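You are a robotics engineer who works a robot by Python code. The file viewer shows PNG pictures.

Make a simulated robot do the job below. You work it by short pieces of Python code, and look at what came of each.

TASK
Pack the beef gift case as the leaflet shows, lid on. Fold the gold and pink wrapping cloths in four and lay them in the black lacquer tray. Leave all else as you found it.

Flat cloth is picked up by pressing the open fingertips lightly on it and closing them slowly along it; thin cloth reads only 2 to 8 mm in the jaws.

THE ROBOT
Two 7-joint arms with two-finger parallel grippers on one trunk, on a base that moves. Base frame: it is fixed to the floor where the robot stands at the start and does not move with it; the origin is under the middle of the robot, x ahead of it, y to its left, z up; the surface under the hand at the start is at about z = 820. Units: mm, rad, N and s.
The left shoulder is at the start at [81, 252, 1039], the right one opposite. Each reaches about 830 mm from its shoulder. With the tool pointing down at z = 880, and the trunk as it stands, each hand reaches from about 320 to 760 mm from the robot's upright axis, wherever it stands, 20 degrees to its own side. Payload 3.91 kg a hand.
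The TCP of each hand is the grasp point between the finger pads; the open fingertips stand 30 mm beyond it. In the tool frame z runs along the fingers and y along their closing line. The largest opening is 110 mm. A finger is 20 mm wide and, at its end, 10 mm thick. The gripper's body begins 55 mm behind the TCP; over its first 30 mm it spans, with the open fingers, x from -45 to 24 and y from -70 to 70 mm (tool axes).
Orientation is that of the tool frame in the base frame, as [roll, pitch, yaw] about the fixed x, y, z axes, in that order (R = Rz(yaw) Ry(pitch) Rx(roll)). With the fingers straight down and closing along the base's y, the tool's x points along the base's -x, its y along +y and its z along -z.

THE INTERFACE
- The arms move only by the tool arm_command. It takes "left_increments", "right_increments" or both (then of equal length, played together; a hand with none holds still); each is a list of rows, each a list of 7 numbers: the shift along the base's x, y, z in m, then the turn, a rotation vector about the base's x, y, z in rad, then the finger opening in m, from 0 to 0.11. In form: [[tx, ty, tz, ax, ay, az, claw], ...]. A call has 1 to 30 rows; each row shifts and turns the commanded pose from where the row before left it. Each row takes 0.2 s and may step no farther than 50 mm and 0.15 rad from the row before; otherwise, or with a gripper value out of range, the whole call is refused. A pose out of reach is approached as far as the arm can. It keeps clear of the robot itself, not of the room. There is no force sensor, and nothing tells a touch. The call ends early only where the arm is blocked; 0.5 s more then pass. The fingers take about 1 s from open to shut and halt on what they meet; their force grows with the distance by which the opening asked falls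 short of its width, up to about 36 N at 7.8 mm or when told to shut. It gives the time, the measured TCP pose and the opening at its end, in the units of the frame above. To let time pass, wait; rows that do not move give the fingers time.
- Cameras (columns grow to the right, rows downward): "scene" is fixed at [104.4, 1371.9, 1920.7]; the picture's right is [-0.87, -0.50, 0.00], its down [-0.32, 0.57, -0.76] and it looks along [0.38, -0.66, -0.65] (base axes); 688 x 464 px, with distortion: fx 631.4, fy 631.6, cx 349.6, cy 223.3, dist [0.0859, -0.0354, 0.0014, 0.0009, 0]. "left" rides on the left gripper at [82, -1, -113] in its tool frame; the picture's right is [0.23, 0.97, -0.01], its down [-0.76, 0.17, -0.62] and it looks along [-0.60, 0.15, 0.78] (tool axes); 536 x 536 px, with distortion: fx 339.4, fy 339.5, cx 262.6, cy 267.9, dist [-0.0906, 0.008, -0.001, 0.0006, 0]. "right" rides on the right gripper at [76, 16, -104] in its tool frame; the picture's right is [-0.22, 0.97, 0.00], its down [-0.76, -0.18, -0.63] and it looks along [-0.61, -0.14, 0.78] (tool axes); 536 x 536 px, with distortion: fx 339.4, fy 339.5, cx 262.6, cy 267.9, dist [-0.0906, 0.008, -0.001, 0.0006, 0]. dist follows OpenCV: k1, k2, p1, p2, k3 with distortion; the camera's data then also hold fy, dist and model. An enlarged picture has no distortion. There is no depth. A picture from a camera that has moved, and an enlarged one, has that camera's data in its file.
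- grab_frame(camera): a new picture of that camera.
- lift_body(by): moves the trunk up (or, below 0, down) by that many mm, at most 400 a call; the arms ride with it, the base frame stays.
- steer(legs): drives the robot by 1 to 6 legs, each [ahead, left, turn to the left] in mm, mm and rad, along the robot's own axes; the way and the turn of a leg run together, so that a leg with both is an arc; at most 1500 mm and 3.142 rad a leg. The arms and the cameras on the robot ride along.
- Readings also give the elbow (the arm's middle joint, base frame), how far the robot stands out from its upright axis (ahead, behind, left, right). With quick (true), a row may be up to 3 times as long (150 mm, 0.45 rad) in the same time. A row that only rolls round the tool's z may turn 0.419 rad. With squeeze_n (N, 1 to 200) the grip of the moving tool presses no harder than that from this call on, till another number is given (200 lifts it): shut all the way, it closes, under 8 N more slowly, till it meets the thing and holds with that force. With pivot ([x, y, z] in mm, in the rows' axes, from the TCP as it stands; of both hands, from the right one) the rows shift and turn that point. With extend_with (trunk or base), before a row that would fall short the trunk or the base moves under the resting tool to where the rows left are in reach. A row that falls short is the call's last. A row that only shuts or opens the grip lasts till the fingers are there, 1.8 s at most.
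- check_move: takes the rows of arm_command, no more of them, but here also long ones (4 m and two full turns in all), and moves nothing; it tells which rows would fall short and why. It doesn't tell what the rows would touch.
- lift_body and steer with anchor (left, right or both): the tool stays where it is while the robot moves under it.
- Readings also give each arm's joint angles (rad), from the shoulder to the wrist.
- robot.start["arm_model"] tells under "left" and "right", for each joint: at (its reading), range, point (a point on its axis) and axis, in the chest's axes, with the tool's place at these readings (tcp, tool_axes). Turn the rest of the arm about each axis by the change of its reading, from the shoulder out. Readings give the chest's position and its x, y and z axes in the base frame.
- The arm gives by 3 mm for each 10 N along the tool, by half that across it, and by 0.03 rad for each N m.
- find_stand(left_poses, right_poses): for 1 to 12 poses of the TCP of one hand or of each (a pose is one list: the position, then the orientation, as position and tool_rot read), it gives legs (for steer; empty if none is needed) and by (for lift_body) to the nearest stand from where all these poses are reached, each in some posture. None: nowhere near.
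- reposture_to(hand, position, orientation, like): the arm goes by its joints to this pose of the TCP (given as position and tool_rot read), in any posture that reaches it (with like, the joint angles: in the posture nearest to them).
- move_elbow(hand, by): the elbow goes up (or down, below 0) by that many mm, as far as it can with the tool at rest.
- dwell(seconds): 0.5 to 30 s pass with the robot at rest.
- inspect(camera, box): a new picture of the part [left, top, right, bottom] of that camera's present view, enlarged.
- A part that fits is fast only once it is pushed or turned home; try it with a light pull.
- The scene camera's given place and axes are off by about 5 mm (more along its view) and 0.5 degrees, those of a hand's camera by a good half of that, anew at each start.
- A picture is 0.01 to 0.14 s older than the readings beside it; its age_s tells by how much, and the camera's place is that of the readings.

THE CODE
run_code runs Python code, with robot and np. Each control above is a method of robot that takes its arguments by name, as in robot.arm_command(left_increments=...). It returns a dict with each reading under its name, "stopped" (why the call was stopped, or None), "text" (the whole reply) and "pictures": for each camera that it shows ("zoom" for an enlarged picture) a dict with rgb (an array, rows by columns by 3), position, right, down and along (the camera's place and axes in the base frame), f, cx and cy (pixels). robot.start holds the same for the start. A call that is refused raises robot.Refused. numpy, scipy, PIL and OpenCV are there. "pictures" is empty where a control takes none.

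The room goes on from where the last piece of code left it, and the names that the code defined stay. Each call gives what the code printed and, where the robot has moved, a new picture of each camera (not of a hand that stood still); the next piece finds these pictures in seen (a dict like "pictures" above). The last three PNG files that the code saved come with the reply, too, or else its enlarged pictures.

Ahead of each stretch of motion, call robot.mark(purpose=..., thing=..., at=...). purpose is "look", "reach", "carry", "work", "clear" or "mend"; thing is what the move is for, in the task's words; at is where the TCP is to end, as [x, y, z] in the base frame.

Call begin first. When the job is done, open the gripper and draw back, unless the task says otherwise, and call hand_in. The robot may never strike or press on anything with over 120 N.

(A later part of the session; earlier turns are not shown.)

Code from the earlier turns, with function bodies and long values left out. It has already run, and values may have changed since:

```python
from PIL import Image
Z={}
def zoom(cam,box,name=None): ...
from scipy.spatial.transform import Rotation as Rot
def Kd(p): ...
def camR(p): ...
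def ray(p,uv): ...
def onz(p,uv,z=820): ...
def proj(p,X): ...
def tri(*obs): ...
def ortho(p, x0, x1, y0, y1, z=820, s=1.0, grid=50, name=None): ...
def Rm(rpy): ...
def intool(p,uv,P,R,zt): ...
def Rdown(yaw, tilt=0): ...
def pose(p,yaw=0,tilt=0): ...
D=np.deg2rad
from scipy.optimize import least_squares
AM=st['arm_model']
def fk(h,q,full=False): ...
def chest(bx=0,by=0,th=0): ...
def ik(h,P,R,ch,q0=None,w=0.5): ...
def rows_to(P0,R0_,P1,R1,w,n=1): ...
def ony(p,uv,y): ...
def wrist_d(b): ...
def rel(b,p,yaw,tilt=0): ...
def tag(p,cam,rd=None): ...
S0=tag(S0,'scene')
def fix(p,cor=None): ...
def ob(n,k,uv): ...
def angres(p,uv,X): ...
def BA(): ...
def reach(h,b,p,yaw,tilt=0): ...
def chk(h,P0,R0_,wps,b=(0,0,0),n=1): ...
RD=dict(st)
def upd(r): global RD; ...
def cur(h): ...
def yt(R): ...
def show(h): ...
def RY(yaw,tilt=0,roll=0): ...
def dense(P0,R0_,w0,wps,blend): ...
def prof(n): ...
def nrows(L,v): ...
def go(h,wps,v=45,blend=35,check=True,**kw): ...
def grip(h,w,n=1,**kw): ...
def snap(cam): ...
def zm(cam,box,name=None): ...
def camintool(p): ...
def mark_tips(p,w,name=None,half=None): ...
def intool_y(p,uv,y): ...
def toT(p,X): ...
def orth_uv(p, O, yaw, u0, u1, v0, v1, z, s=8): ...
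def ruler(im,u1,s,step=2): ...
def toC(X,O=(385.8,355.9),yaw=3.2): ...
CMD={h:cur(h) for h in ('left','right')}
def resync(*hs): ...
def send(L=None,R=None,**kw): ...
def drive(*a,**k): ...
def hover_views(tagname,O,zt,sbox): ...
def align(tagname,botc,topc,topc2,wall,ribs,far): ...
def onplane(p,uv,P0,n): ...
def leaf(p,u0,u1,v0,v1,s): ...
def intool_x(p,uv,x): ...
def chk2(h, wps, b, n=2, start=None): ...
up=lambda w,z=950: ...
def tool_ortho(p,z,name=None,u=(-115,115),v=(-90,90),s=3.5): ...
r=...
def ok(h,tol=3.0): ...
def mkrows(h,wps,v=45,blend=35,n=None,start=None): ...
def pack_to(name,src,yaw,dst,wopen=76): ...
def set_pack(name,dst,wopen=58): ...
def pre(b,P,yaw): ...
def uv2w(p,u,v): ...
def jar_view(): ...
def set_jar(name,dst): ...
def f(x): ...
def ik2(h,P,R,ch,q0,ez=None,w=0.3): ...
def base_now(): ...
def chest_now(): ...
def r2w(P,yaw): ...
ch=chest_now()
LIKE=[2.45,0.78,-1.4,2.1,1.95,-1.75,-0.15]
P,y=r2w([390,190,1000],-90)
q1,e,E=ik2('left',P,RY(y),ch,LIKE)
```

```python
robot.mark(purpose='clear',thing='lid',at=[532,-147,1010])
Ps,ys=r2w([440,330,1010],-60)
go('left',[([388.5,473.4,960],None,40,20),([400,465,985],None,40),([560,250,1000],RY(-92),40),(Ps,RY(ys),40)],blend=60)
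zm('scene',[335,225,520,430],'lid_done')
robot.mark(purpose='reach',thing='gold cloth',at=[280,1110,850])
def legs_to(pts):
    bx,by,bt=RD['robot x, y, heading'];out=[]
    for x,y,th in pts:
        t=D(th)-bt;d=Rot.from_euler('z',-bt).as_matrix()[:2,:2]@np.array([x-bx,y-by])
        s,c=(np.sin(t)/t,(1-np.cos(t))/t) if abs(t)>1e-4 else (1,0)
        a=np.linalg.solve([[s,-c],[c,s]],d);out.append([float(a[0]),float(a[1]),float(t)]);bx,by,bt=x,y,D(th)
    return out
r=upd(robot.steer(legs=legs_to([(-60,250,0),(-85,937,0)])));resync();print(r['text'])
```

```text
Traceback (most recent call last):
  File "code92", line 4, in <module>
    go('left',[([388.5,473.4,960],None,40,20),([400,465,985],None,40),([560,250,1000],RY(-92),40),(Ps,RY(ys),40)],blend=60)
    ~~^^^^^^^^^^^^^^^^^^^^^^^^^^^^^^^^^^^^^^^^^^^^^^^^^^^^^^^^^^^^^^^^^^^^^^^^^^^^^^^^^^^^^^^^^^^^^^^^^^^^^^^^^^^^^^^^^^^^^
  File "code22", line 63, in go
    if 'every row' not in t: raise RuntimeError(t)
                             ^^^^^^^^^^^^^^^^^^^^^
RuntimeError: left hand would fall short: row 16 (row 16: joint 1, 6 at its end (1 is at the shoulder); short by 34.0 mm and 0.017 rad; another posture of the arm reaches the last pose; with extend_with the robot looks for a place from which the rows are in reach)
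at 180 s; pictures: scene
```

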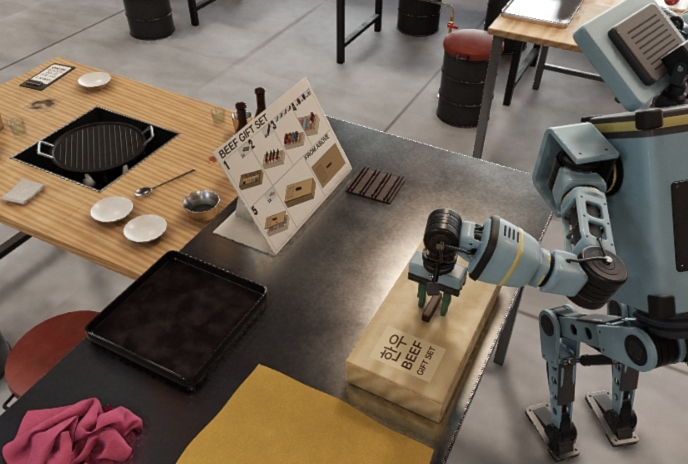

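```python
def lean(R,az,deg):
    # lean the fingers toward azimuth az by deg
    ax=np.array([np.sin(D(az)),-np.cos(D(az)),0]);return Rot.from_rotvec(ax*D(deg)).as_matrix()@R
Ps,ys=r2w([450,330,1010],-60)
go('left',[([388.5,473.4,955],None,40,20),([420,455,968],None,40),([590,230,975],lean(RY(-92),15,10),40),(Ps,lean(RY(ys),-30,8),40)],blend=50)
zm('scene',[335,225,520,430],'lid_done')
robot.mark(purpose='reach',thing='gold cloth',at=[280,1110,850])
def legs_to(pts):
    bx,by,bt=RD['robot x, y, heading'];out=[]
    for x,y,th in pts:
        t=D(th)-bt;d=Rot.from_euler('z',-bt).as_matrix()[:2,:2]@np.array([x-bx,y-by])
        s,c=(np.sin(t)/t,(1-np.cos(t))/t) if abs(t)>1e-4 else (1,0)
        a=np.linalg.solve([[s,-c],[c,s]],d);out.append([float(a[0]),float(a[1]),float(t)]);bx,by,bt=x,y,D(th)
    return out
r=upd(robot.steer(legs=legs_to([(-60,250,0),(-85,937,0)])));resync();print(r['text'])
```

```text
left [ 545.9 -160.1 1009.8] yaw/tilt/roll [-106.3    1.8    7.8] w 39.5 q [-0.63, 2.0, 1.66, 2.02, 1.76, -1.82, -0.14] t 184.1
t: 193.3
left_position: [330.0, 1269.6, 1009.4]
left_tool_rot: [3.006, 0.033, 2.12]
left_width: 39.5
left_joint angles: [-0.63, 2.0, 1.662, 2.026, 1.758, -1.819, -0.145]
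left_elbow: [104.1, 1472.9, 1098.0]
right_position: [298.7, 799.6, 1028.3]
right_tool_rot: [3.136, -0.005, -3.114]
right_width: 110.0
right_joint angles: [2.253, 0.578, -1.093, 2.018, -1.239, 2.0, -1.606]
right_elbow: [269.0, 524.0, 1080.1]
trunk travel left (down, up): [-300.0, 214.0]
robot x, y, heading: [-115.4, 924.2, 0.03]
stands out: [510.0, 320.0, 610.0, 480.0]
chest position: [-51.0, 926.5, 1049.7]
chest axes: [[0.8323, 0.0255, -0.5538], [-0.0307, 0.9995, -0.0001], [0.5535, 0.0171, 0.8326]]
at 193 s; pictures: scene, right, left, 511_zoom.png
```

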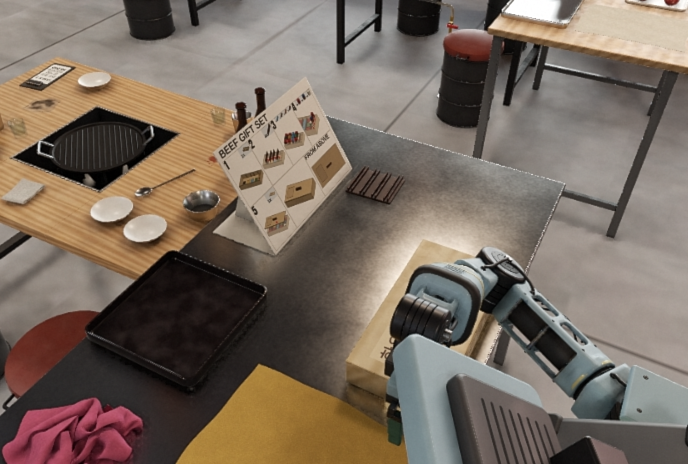

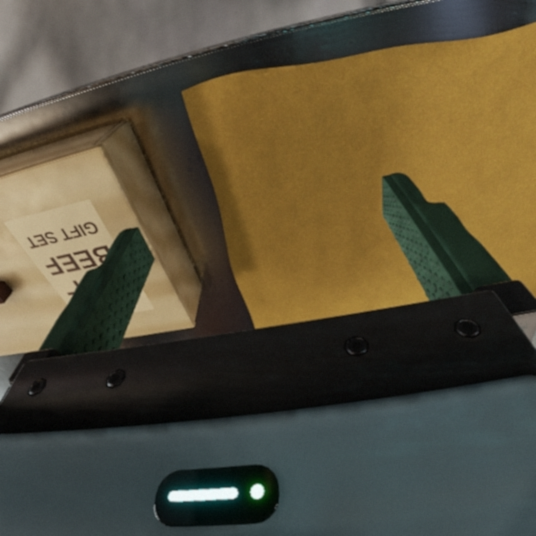

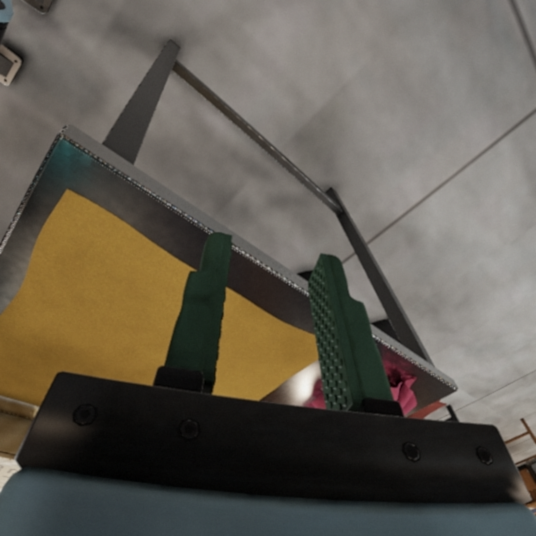

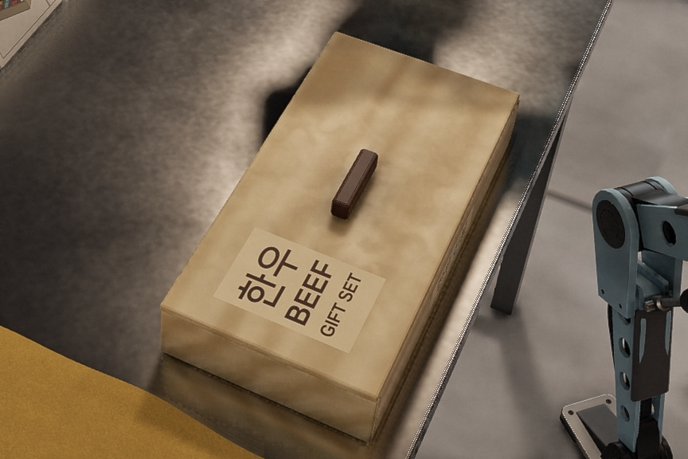

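```python
pl=snap('left');pr=snap('right')
a=ortho(fix(pl),180,1080,650,1260,820,1.0,50);b=ortho(fix(pr),180,1080,650,1260,820,1.0,50)
Image.fromarray(np.hstack([a,b])).save('o.png')
f=fix(pl);print('table corners',onz(f,(65,126),819),onz(f,(457,385),819),'gold',onz(f,(66,189),820),onz(fix(pr),(182,91),820))
print('legs',onz(f,(172,45),0),onz(f,(331,192),0))
```

```text
table corners [ 223.5 1182.7  819. ] [ 987.4 1203.7  819. ] gold [ 249.2 1132.3  820. ] [263.  740.1 820. ]
legs [ 265.3 1146.8    0. ] [ 980.1 1162.     0. ]
at 193 s; pictures: o.png
```

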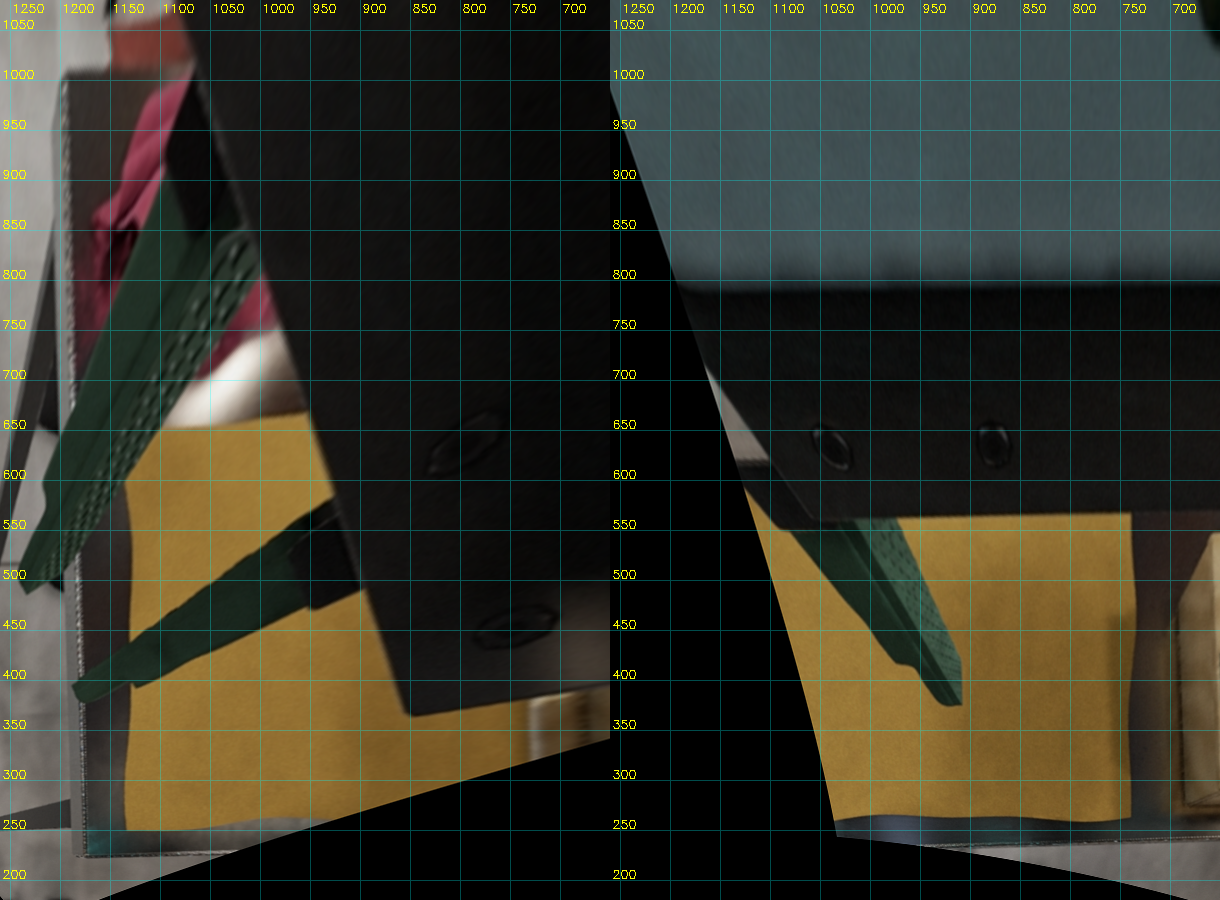

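```python
def repose(h,P,R,like):
    r=upd(robot.reposture_to(hand=h,position=[float(a) for a in P],orientation=Rot.from_matrix(R).as_euler('xyz').tolist(),like=[float(a) for a in like]));resync(h);show(h);print(RD[h+'_elbow']);return r
ch=chest_now()
GR=np.array([289,758.]);GL=np.array([277,1115.])
robot.mark(purpose='reach',thing='gold cloth',at=[*GR,850])
q,e,E=ik2('right',[*GR,935],RY(90),ch,LIKE,1100);print(np.round(q,2),e)
repose('right',[*GR,935],RY(90),q)
robot.mark(purpose='reach',thing='gold cloth',at=[*GL,850])
q,e,E=ik2('left',[*GL,935],RY(-90),ch,LIKE,1100);print(np.round(q,2),e)
repose('left',[*GL,935],RY(-90),q)
pl=snap('left');pr=snap('right')
Image.fromarray(np.hstack([ortho(fix(pl),210,400,1000,1190,820,2.6,10*2),ortho(fix(pr),210,400,690,880,820,2.6,20)])).save('o.png')
```

```text
[ 2.4  0.8 -1.6  2.2  1.8 -1.6 -0.1] 0.00016899362350962337
right [288.3 757.7 935.1] yaw/tilt/roll [90.   0.2  0. ] w 110.0 q [2.42, 0.83, -1.56, 2.23, 1.83, -1.62, -0.13] t 199.2
[218.9, 456.7, 1102.0]
[ 2.4  0.8 -1.6  2.2  1.8 -1.6 -0.2] 0.00017043769712961538
left [ 276.6 1114.4  934.9] yaw/tilt/roll [-90.   -0.1   0.1] w 39.5 q [2.43, 0.82, -1.57, 2.23, 1.84, -1.62, -0.19] t 206.5
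[190.0, 1410.0, 1104.0]
at 206 s; pictures: scene, right, left, o.png
```

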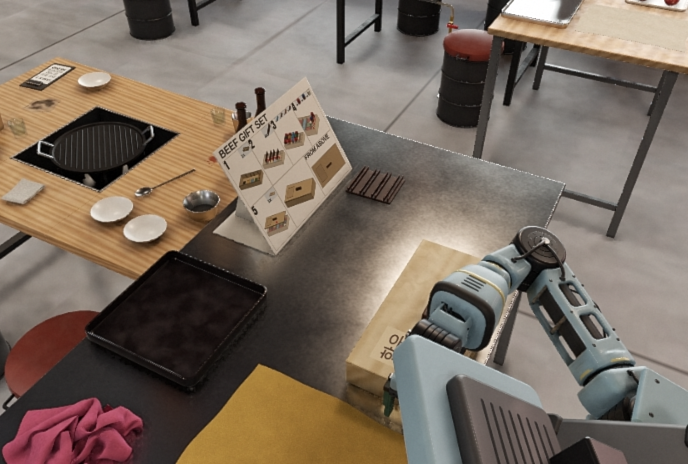

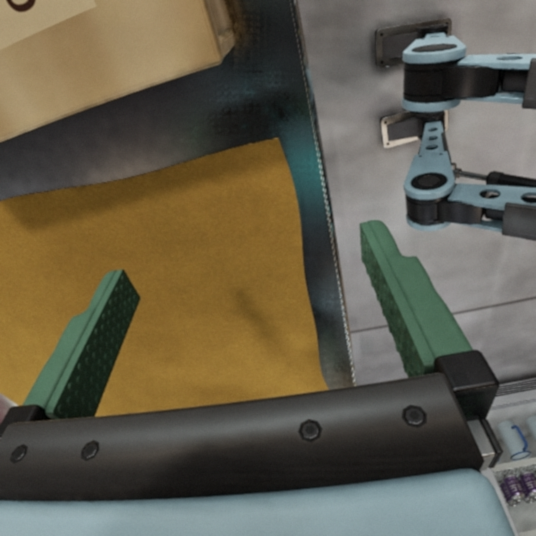

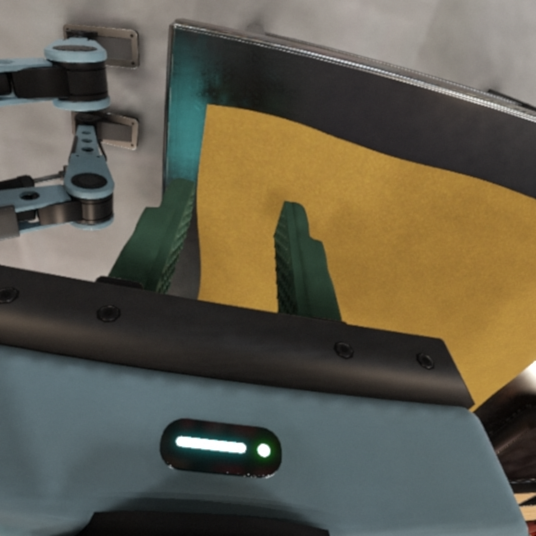

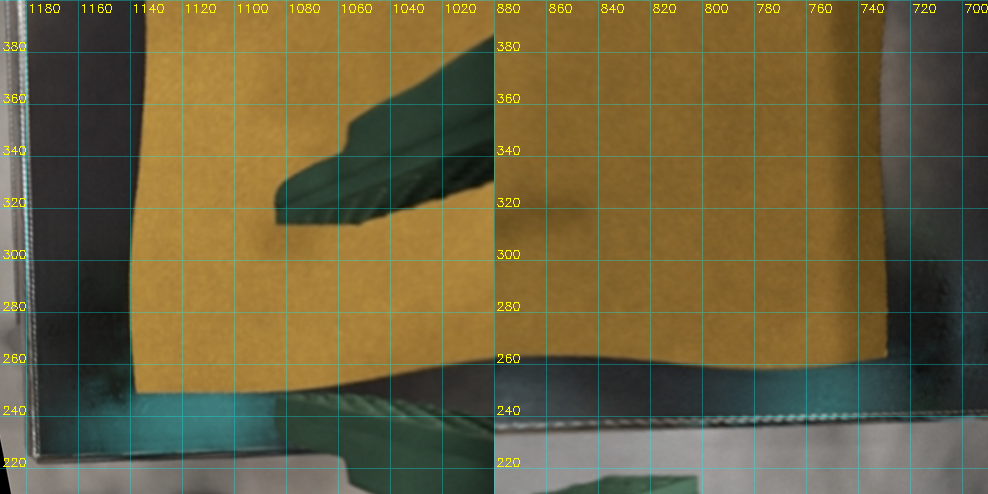

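```python
def go2(wl,wr,v=40,blend=30,check=True,**kw):
    n=max(len(mkrows('left',wl,v,blend)),len(mkrows('right',wr,v,blend)))
    L,R=mkrows('left',wl,v,blend,n),mkrows('right',wr,v,blend,n)
    if check and n<=30 and 'extend_with' not in kw:
        t=robot.check_move(left_increments=L,right_increments=R)['text']
        if 'every row' not in t: raise RuntimeError(t)
    r=send(L=L,R=R,**kw);show('left');show('right');return r
GL=np.array([276,1120.]);GR=np.array([287,747.5])
go2([([*GL,870],RY(-90),36,18),([*GL,856],None,36,8),([*GL,845],None,36,4)],[([*GR,870],RY(90),36,18),([*GR,856],None,36,8),([*GR,845],None,36,4)],blend=0)
```

```text
left [ 276.  1120.2  852.8] yaw/tilt/roll [-89.8  -0.1  -0.1] w 35.6 q [2.26, 0.85, -1.66, 2.27, 1.61, -1.52, -0.18] t 208.5
right [287.1 748.2 847.8] yaw/tilt/roll [90.  -0.  -0.1] w 36.1 q [2.24, 0.87, -1.66, 2.28, 1.59, -1.51, -0.13] t 208.5
at 209 s; pictures: scene, right, left
```

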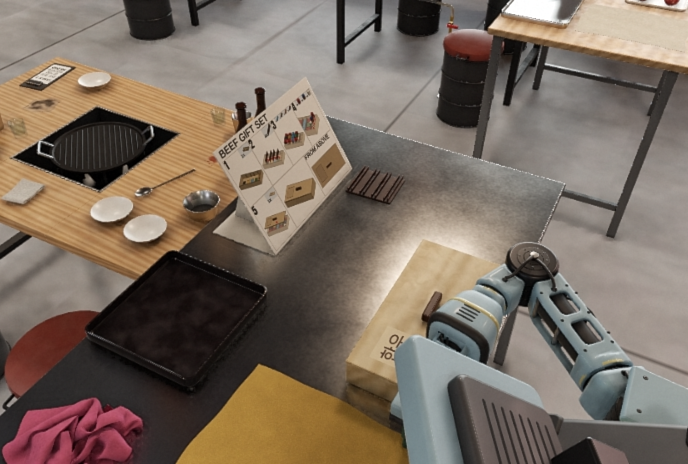

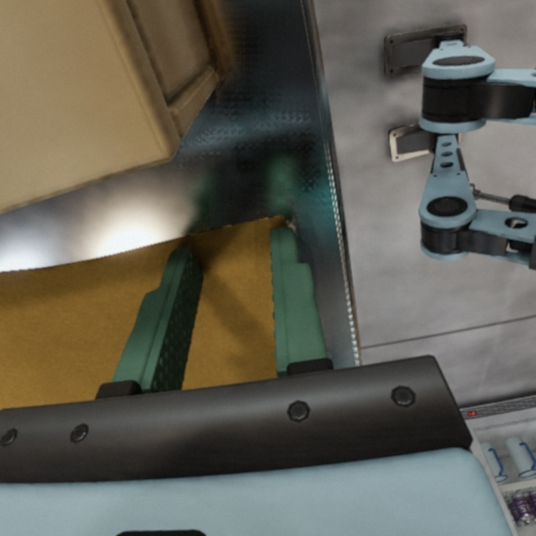

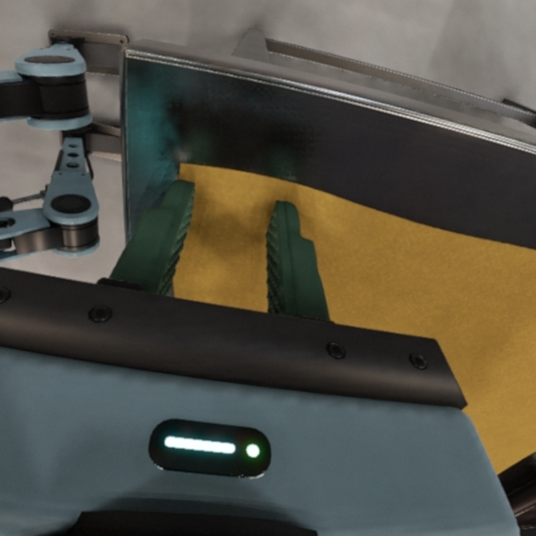

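```python
def pinch_rows(h,zc,w0,shift,press=2.0,step=4.):
    n=int(round(w0/step));rows=[[0,0,(zc-press-CMD[h][0][2])/1000,0,0,0,w0/1000]]
    for i in range(n): rows.append([shift[0]/n/1000,shift[1]/n/1000,0,0,0,0,max(0,w0-w0*(i+1)/n)/1000])
    return rows+[[0,0,0,0,0,0,0.]]
robot.mark(purpose='work',thing='gold cloth',at=[640,1120,856])
send(L=pinch_rows('left',852.8,36,(14,0)),R=pinch_rows('right',847.8,36,(14,0)));show('left');show('right')
go2([([GL[0]+22,GL[1],892],None,0)],[([GR[0]+22,GR[1],887],None,0)],v=12)
```

```text
left [ 289.6 1120.4  853. ] yaw/tilt/roll [-90.2   0.2  -0.1] w 1.4 q [2.26, 0.84, -1.67, 2.22, 1.61, -1.5, -0.22] t 211.0
right [301.6 748.1 847.5] yaw/tilt/roll [89.9 -0.2  0.1] w 0.6 q [2.23, 0.85, -1.66, 2.22, 1.59, -1.52, -0.17] t 211.0
left [ 298.1 1120.4  891.8] yaw/tilt/roll [-90.1   0.2  -0.1] w 0.8 q [2.32, 0.83, -1.62, 2.18, 1.7, -1.57, -0.25] t 212.3
right [310.2 747.6 887.4] yaw/tilt/roll [89.9 -0.2  0.1] w 0.0 q [2.31, 0.85, -1.62, 2.19, 1.69, -1.57, -0.2] t 212.3
at 212 s; pictures: scene, right, left
```

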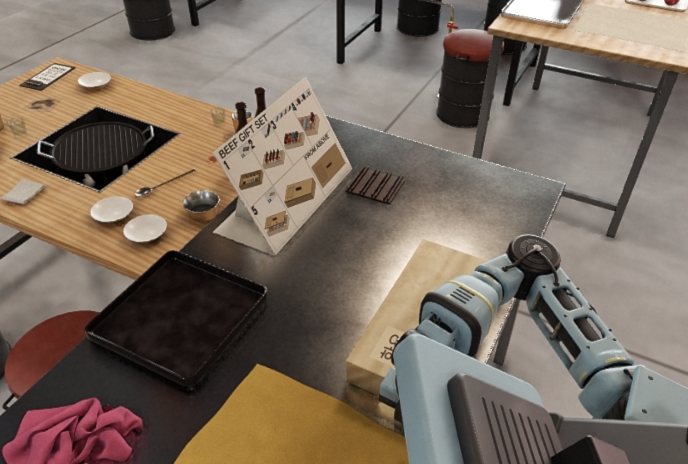

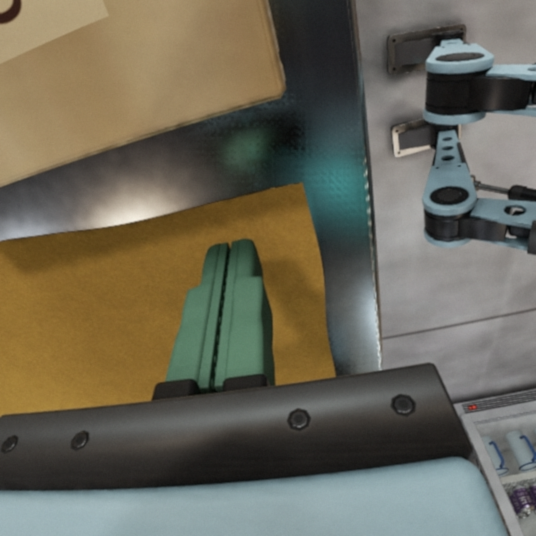

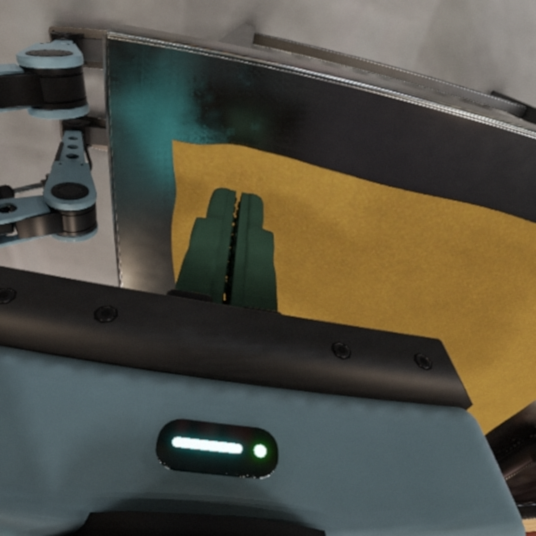

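```python
pl=snap('left');pr=snap('right')
Image.fromarray(np.hstack([ortho(fix(pl),210,400,1000,1190,822,2.6,10*2),ortho(fix(pr),210,400,690,880,818,2.6,20)])).save('o.png')
a=zm('left',[150,110,330,290]);b=zm('right',[170,150,350,330])
Image.fromarray(np.hstack([a['rgb'],b['rgb']])).save('o2.png')
z=zm('scene',[40,390,110,450]);Image.fromarray(z['rgb']).save('o3.png')
```

```text
at 212 s; pictures: o.png, o2.png, o3.png
```

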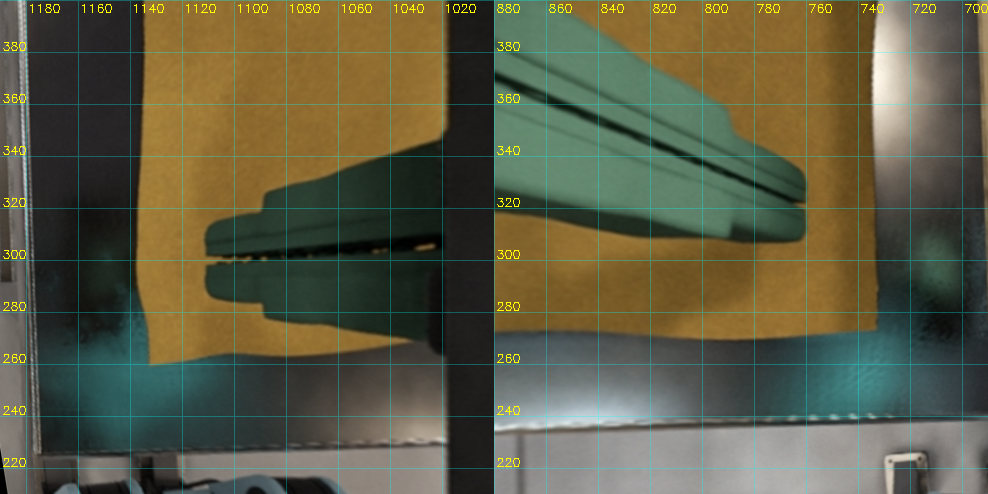

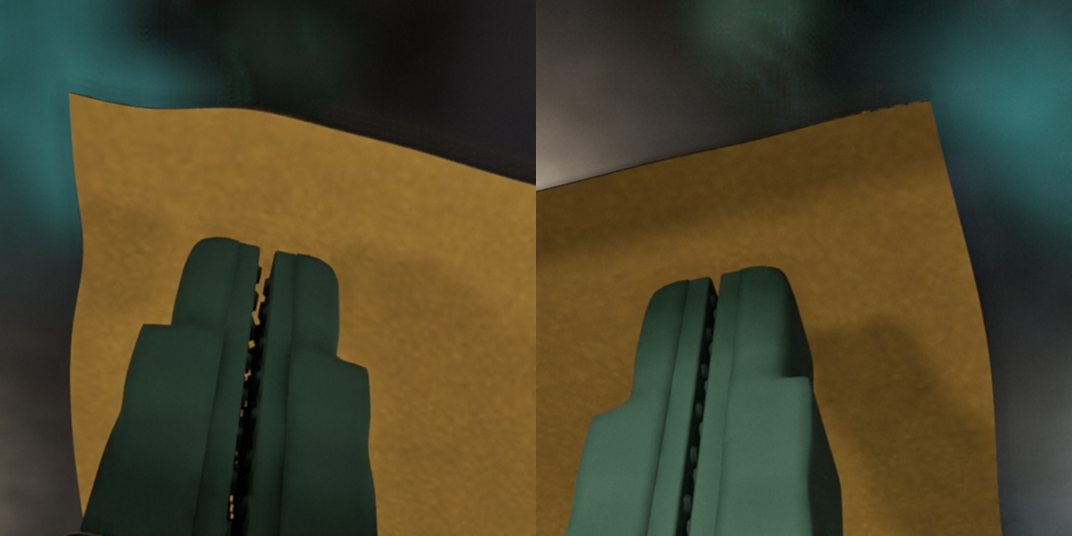

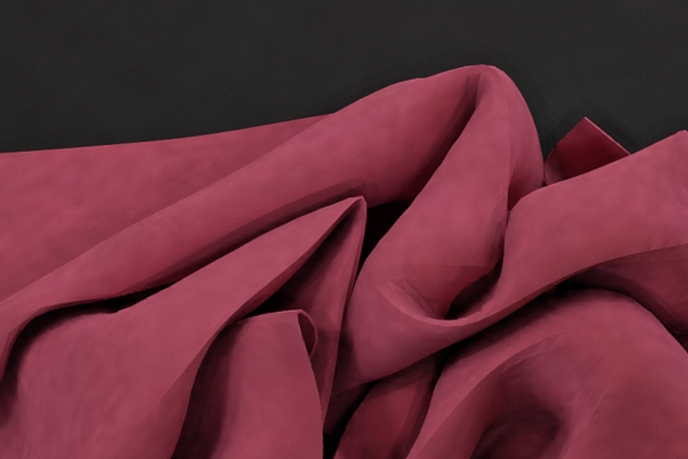

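```python
print(onz(fix(S0),(260,364),820));z=zm('scene',[230,345,320,405]);z0=fix(Z['cloth']);print('far corner before',onz(z0,(383,308),820))
robot.mark(purpose='mend',thing='gold cloth',at=[305,1118,851])
GL=np.array([262+11+34,1117.]);GR=np.array([271+11+34,751.])
go2([([*GL,868],RY(-90),68,12),([*GL,857],None,68,7),([*GL,850.5],None,68,4)],[([*GR,864],RY(90),68,12),([*GR,852],None,68,7),([*GR,845.3],None,68,4)],blend=0)
def close_rows(w0,w1,shift=(0,0),step=4.):
    n=int(round((w0-w1)/step));return [[shift[0]/n/1000,shift[1]/n/1000,0,0,0,0,max(0,w0-(w0-w1)*(i+1)/n)/1000] for i in range(n)]
send(L=close_rows(68,32,(10,0)),R=close_rows(68,32,(10,0)));show('left');show('right')
```

```text
[653.  743.9 820. ]
far corner before [654.6 746.3 820. ]
left [ 307.7 1117.3  853.2] yaw/tilt/roll [-90.1   0.3  -0.2] w 68.0 q [2.27, 0.81, -1.68, 2.15, 1.62, -1.5, -0.26] t 214.0
right [317.2 751.6 847.4] yaw/tilt/roll [89.9 -0.3  0.3] w 68.3 q [2.23, 0.83, -1.66, 2.16, 1.6, -1.52, -0.2] t 214.0
left [ 317.3 1117.1  852.9] yaw/tilt/roll [-90.2   0.2  -0.2] w 30.8 q [2.26, 0.8, -1.68, 2.12, 1.62, -1.5, -0.29] t 216.1
right [326.6 751.6 847.5] yaw/tilt/roll [90.   0.1  0. ] w 31.9 q [2.24, 0.82, -1.67, 2.14, 1.6, -1.5, -0.23] t 216.1
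at 216 s; pictures: scene, right, left, 533_zoom.png
```

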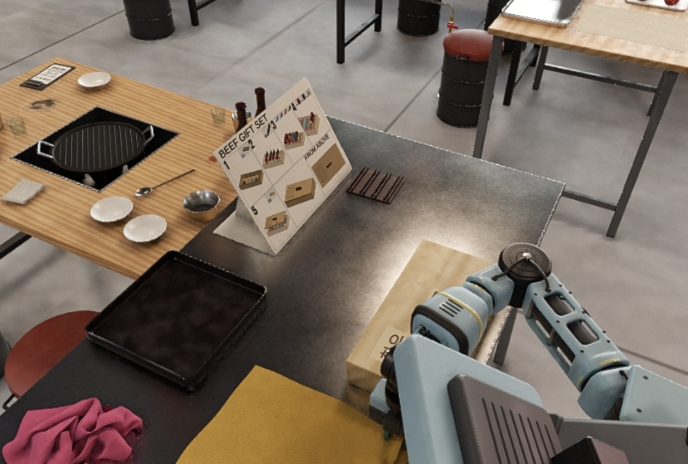

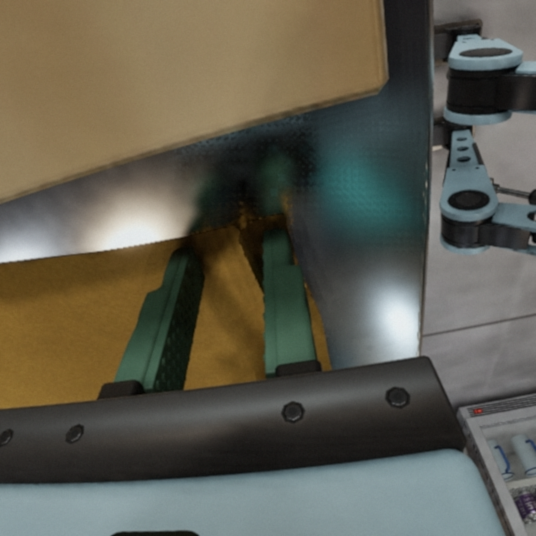

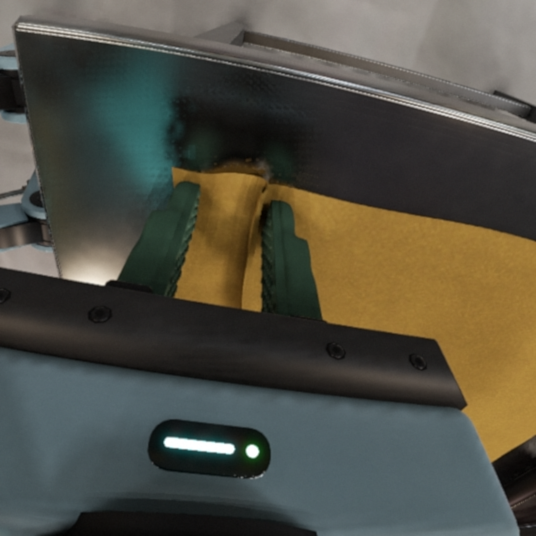

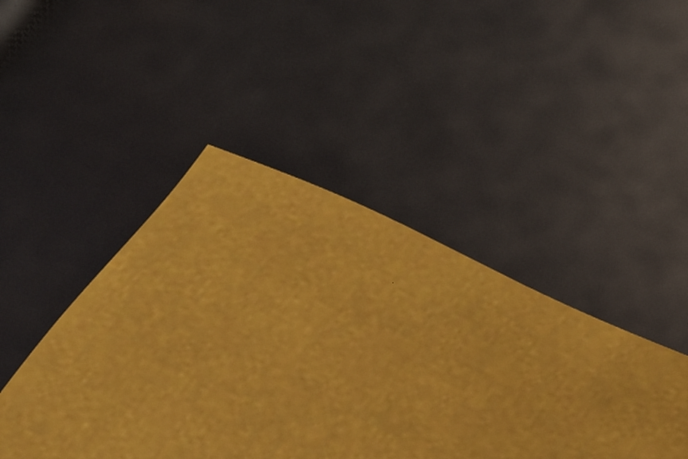

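```python
a0=zm('left',[150,130,330,310]);b0=zm('right',[160,170,340,350])
send(L=close_rows(32,0,(6,0))+[[0]*7],R=close_rows(32,0,(6,0))+[[0]*7]);show('left');show('right')
a=zm('left',[150,130,330,310]);b=zm('right',[160,170,340,350])
Image.fromarray(np.vstack([np.hstack([a0['rgb'],b0['rgb']]),np.hstack([a['rgb'],b['rgb']])])).save('o2.png')
```

```text
left [ 322.8 1117.4  853.1] yaw/tilt/roll [-89.9   0.2  -0.2] w 2.5 q [2.26, 0.79, -1.68, 2.1, 1.62, -1.5, -0.3] t 219.1
right [332.9 751.9 847.4] yaw/tilt/roll [89.9 -0.  -0.2] w 2.0 q [2.24, 0.81, -1.67, 2.11, 1.59, -1.5, -0.24] t 219.1
at 219 s; pictures: scene, right, left, o2.png
```

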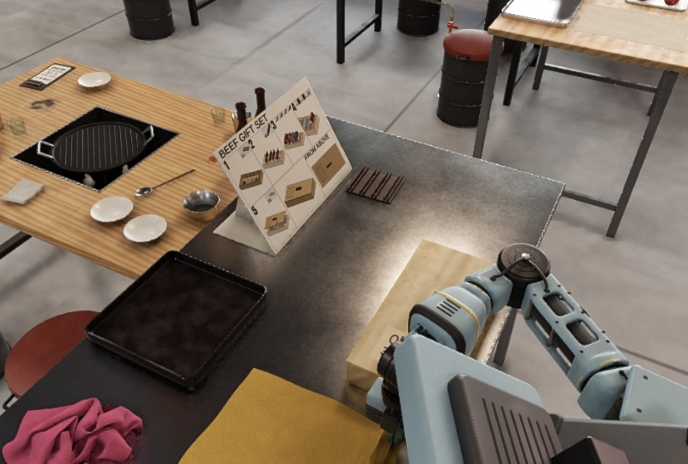

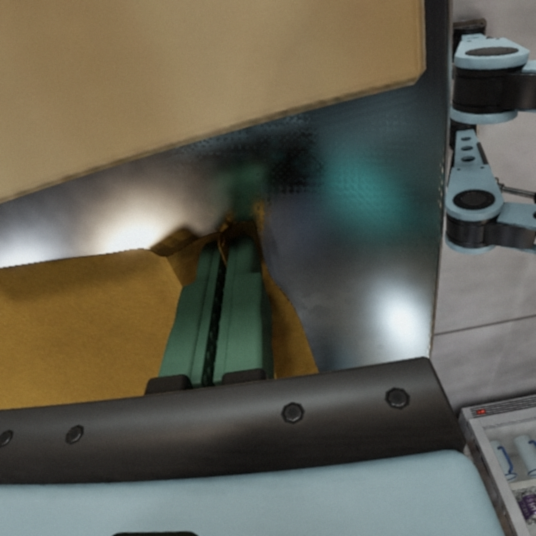

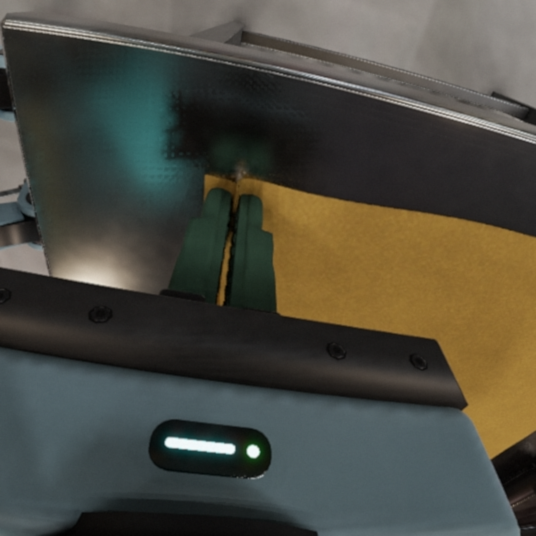

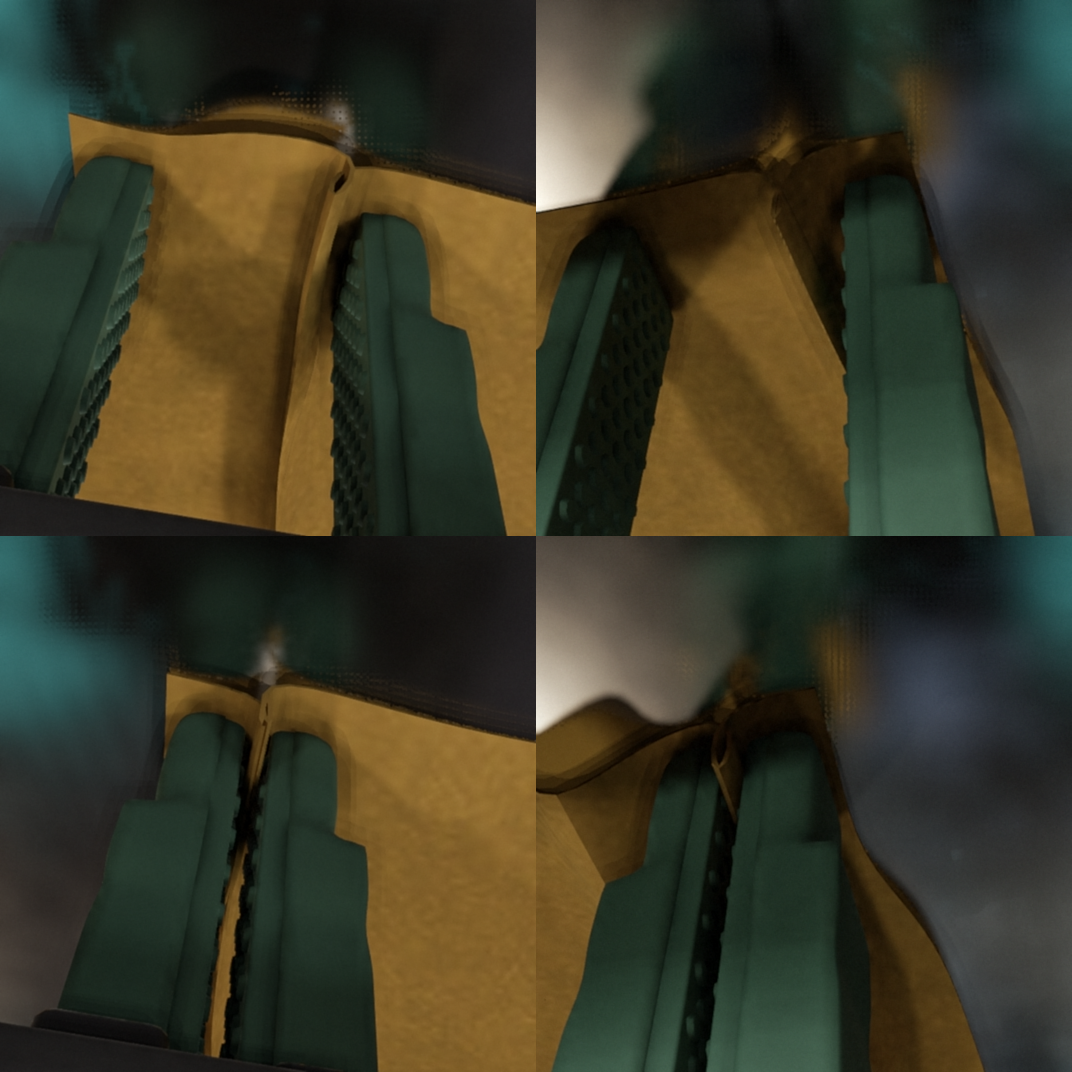

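```python
robot.mark(purpose='work',thing='gold cloth',at=[627,1118,865])
ZL,ZR=853.,847.4
go2([([328,1118,ZL+25],None,0,10),([350,1118,ZL+65],lean(RY(-90),180,3),0),([392,1118,ZL+95],lean(RY(-90),180,10),0)],
    [([338,751,ZR+25],None,0,10),([360,751,ZR+65],lean(RY(90),180,3),0),([402,751,ZR+95],lean(RY(90),180,10),0)],v=20,blend=15)
pl=snap('left');pr=snap('right');sc=snap('scene')
Image.fromarray(np.hstack([ortho(fix(pl),280,760,880,1200,823,1.5,50),ortho(fix(pr),280,760,680,1000,818,1.5,50),ortho(fix(sc),280,760,680,1000,820,1.5,50)])).save('o.png')
```

```text
left [ 393.1 1118.5  947.8] yaw/tilt/roll [-90.1   0.2 -10. ] w 2.5 q [2.37, 0.62, -1.58, 1.64, 1.9, -1.76, -0.56] t 221.9
right [403.3 751.6 942.4] yaw/tilt/roll [89.9 -0.2  9.7] w 2.0 q [2.36, 0.66, -1.59, 1.66, 1.89, -1.75, -0.51] t 221.9
at 222 s; pictures: scene, right, left, o.png
```

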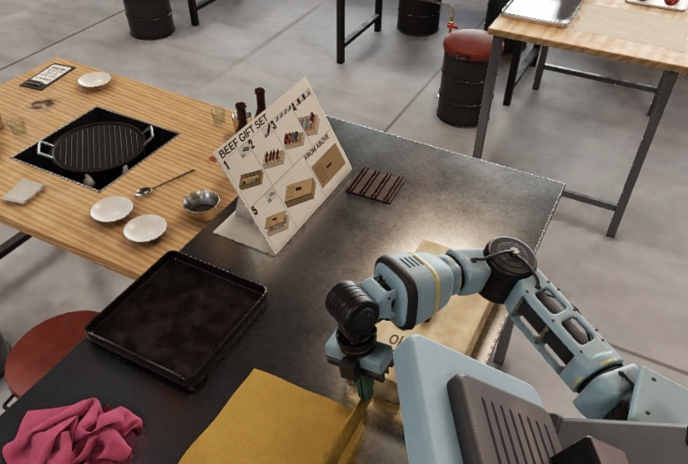

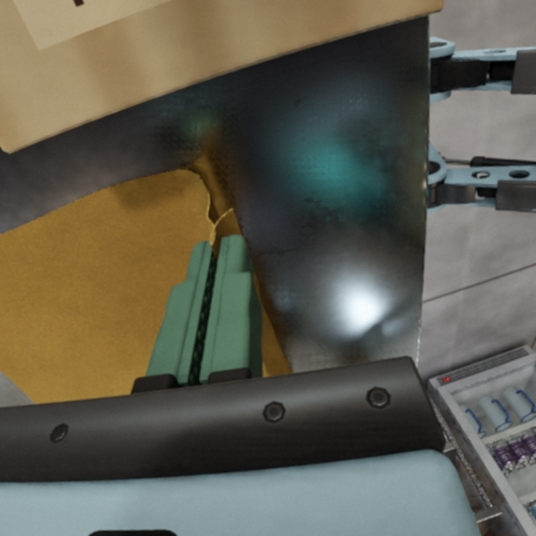

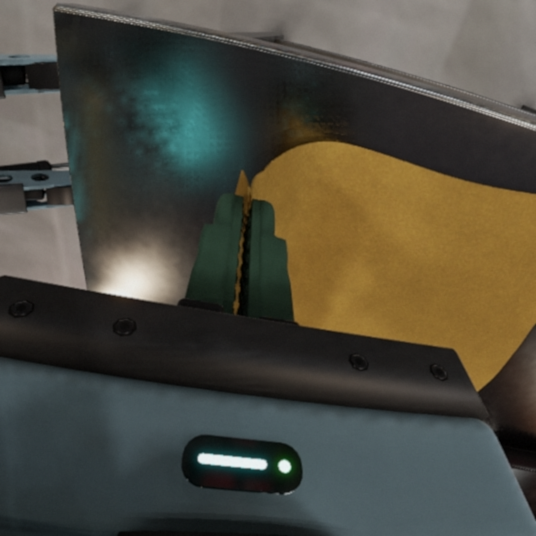

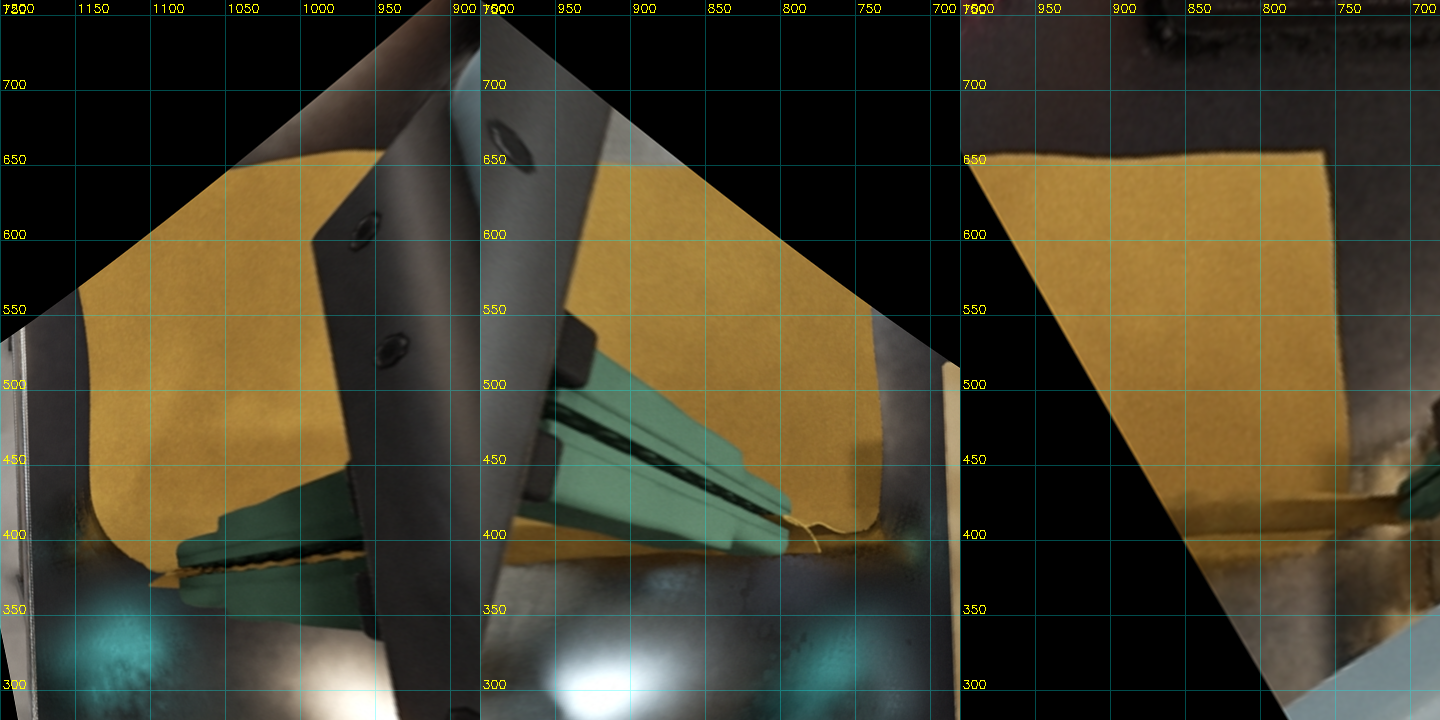

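```python
b=base_now();drive(b[0]+168,b[1]+14,b[2]+0.5)
pl=snap('left');pr=snap('right');sc=snap('scene')
Image.fromarray(np.hstack([ortho(fix(pl),380,760,900,1200,823,1.6,50),ortho(fix(pr),380,760,680,980,818,1.6,50),ortho(fix(sc),380,760,680,980,820,1.6,50)])).save('o.png')
```

```text
STOPPED stopped in leg 1: the robot was blocked (the scanner: something stands in the base's way); the commanded pose is now the measured one
t: 228.2
left_position: [550.7, 1135.6, 947.6]
left_tool_rot: [-2.967, 0.003, 1.576]
left_width: 2.5
left_joint angles: [2.365, 0.623, -1.58, 1.634, 1.897, -1.765, -0.564]
left_elbow: [389.1, 1373.0, 1099.0]
right_position: [563.1, 769.3, 942.5]
right_tool_rot: [2.966, 0.0, -1.565]
right_width: 2.0
right_joint angles: [2.358, 0.654, -1.587, 1.651, 1.894, -1.754, -0.513]
right_elbow: [417.0, 520.8, 1096.1]
trunk travel left (down, up): [-301.0, 214.0]
robot x, y, heading: [44.3, 937.3, 0.036]
stands out: [600.0, 320.0, 490.0, 500.0]
chest position: [107.4, 940.2, 1050.5]
chest axes: [[0.8326, 0.0317, -0.553], [-0.0381, 0.9993, 0.0], [0.5526, 0.021, 0.8332]]
stopped in leg 1: the robot was blocked (the scanner: something stands in the base's way); the commanded pose is now the measured one
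at 228 s; pictures: scene, right, left, o.png
```

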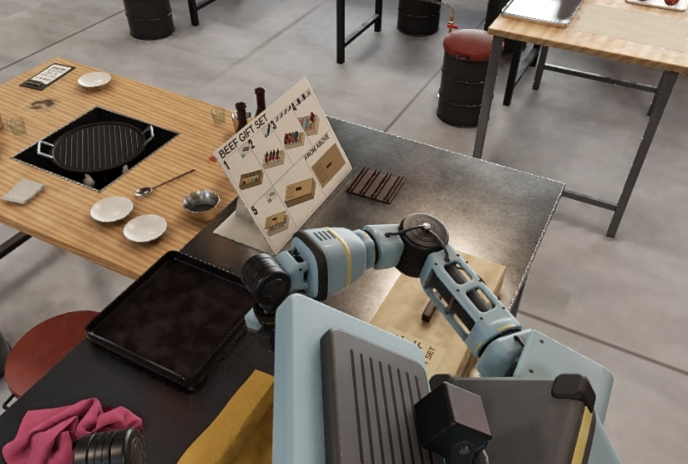

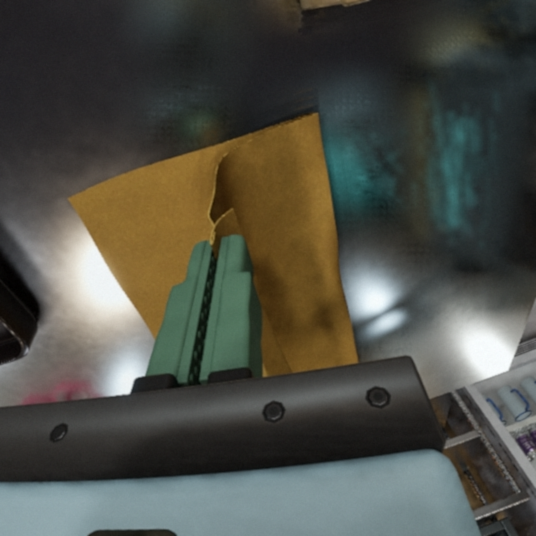

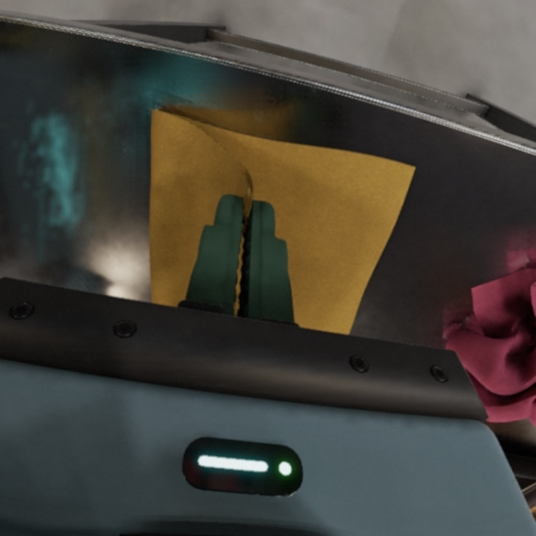

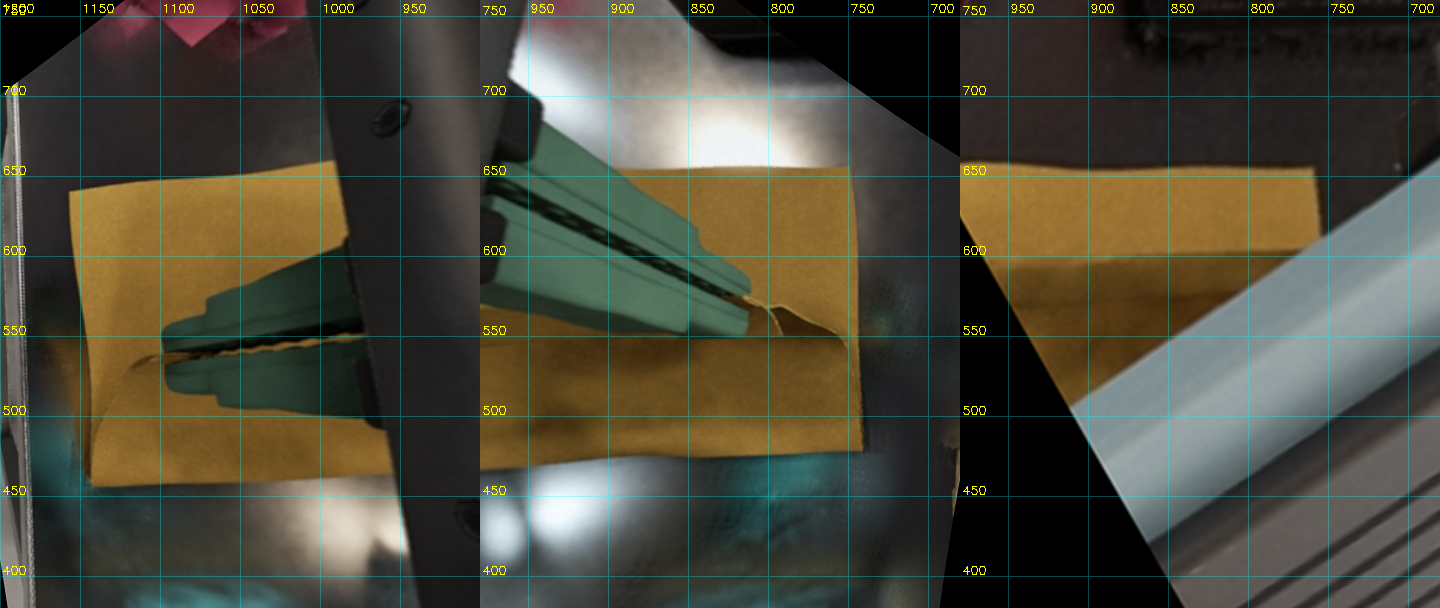

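```python
def tipwp(h,x,y,hh,lean_deg,az=180,w=0,v=None,yaw=None):
    # waypoint from the fingertips' place; hh is their height over the table
    R=lean(RY(yaw if yaw is not None else YAW[h]),az,lean_deg);tip=np.array([x,y,ZT[h]+hh])
    return (tip-30*R[:,2],R,w)+((v,) if v else ())
ZT={'left':823.,'right':817.4};YAW={'left':-89,'right':91}
robot.mark(purpose='mend',thing='gold cloth',at=[450,1130,1015])
go2([tipwp('left',500,1131,128,6),tipwp('left',446,1128,160,3)],[tipwp('right',512,764,118,6),tipwp('right',460,760,146,3)],v=25,blend=20)
pl=snap('left');pr=snap('right')
Image.fromarray(np.hstack([ortho(fix(pl),380,760,900,1200,823,1.6,50),ortho(fix(pr),380,760,680,980,818,1.6,50)])).save('o.png')
```

```text
left [ 447.4 1128.2 1013.4] yaw/tilt/roll [-89.   -0.1  -3.2] w 2.5 q [2.52, 0.76, -1.48, 2.04, 2.03, -1.77, -0.25] t 229.8
right [461.2 760.1 993.3] yaw/tilt/roll [90.8  0.1  3.2] w 2.0 q [2.49, 0.83, -1.49, 2.09, 1.99, -1.75, -0.24] t 229.8
at 230 s; pictures: scene, right, left, o.png
```

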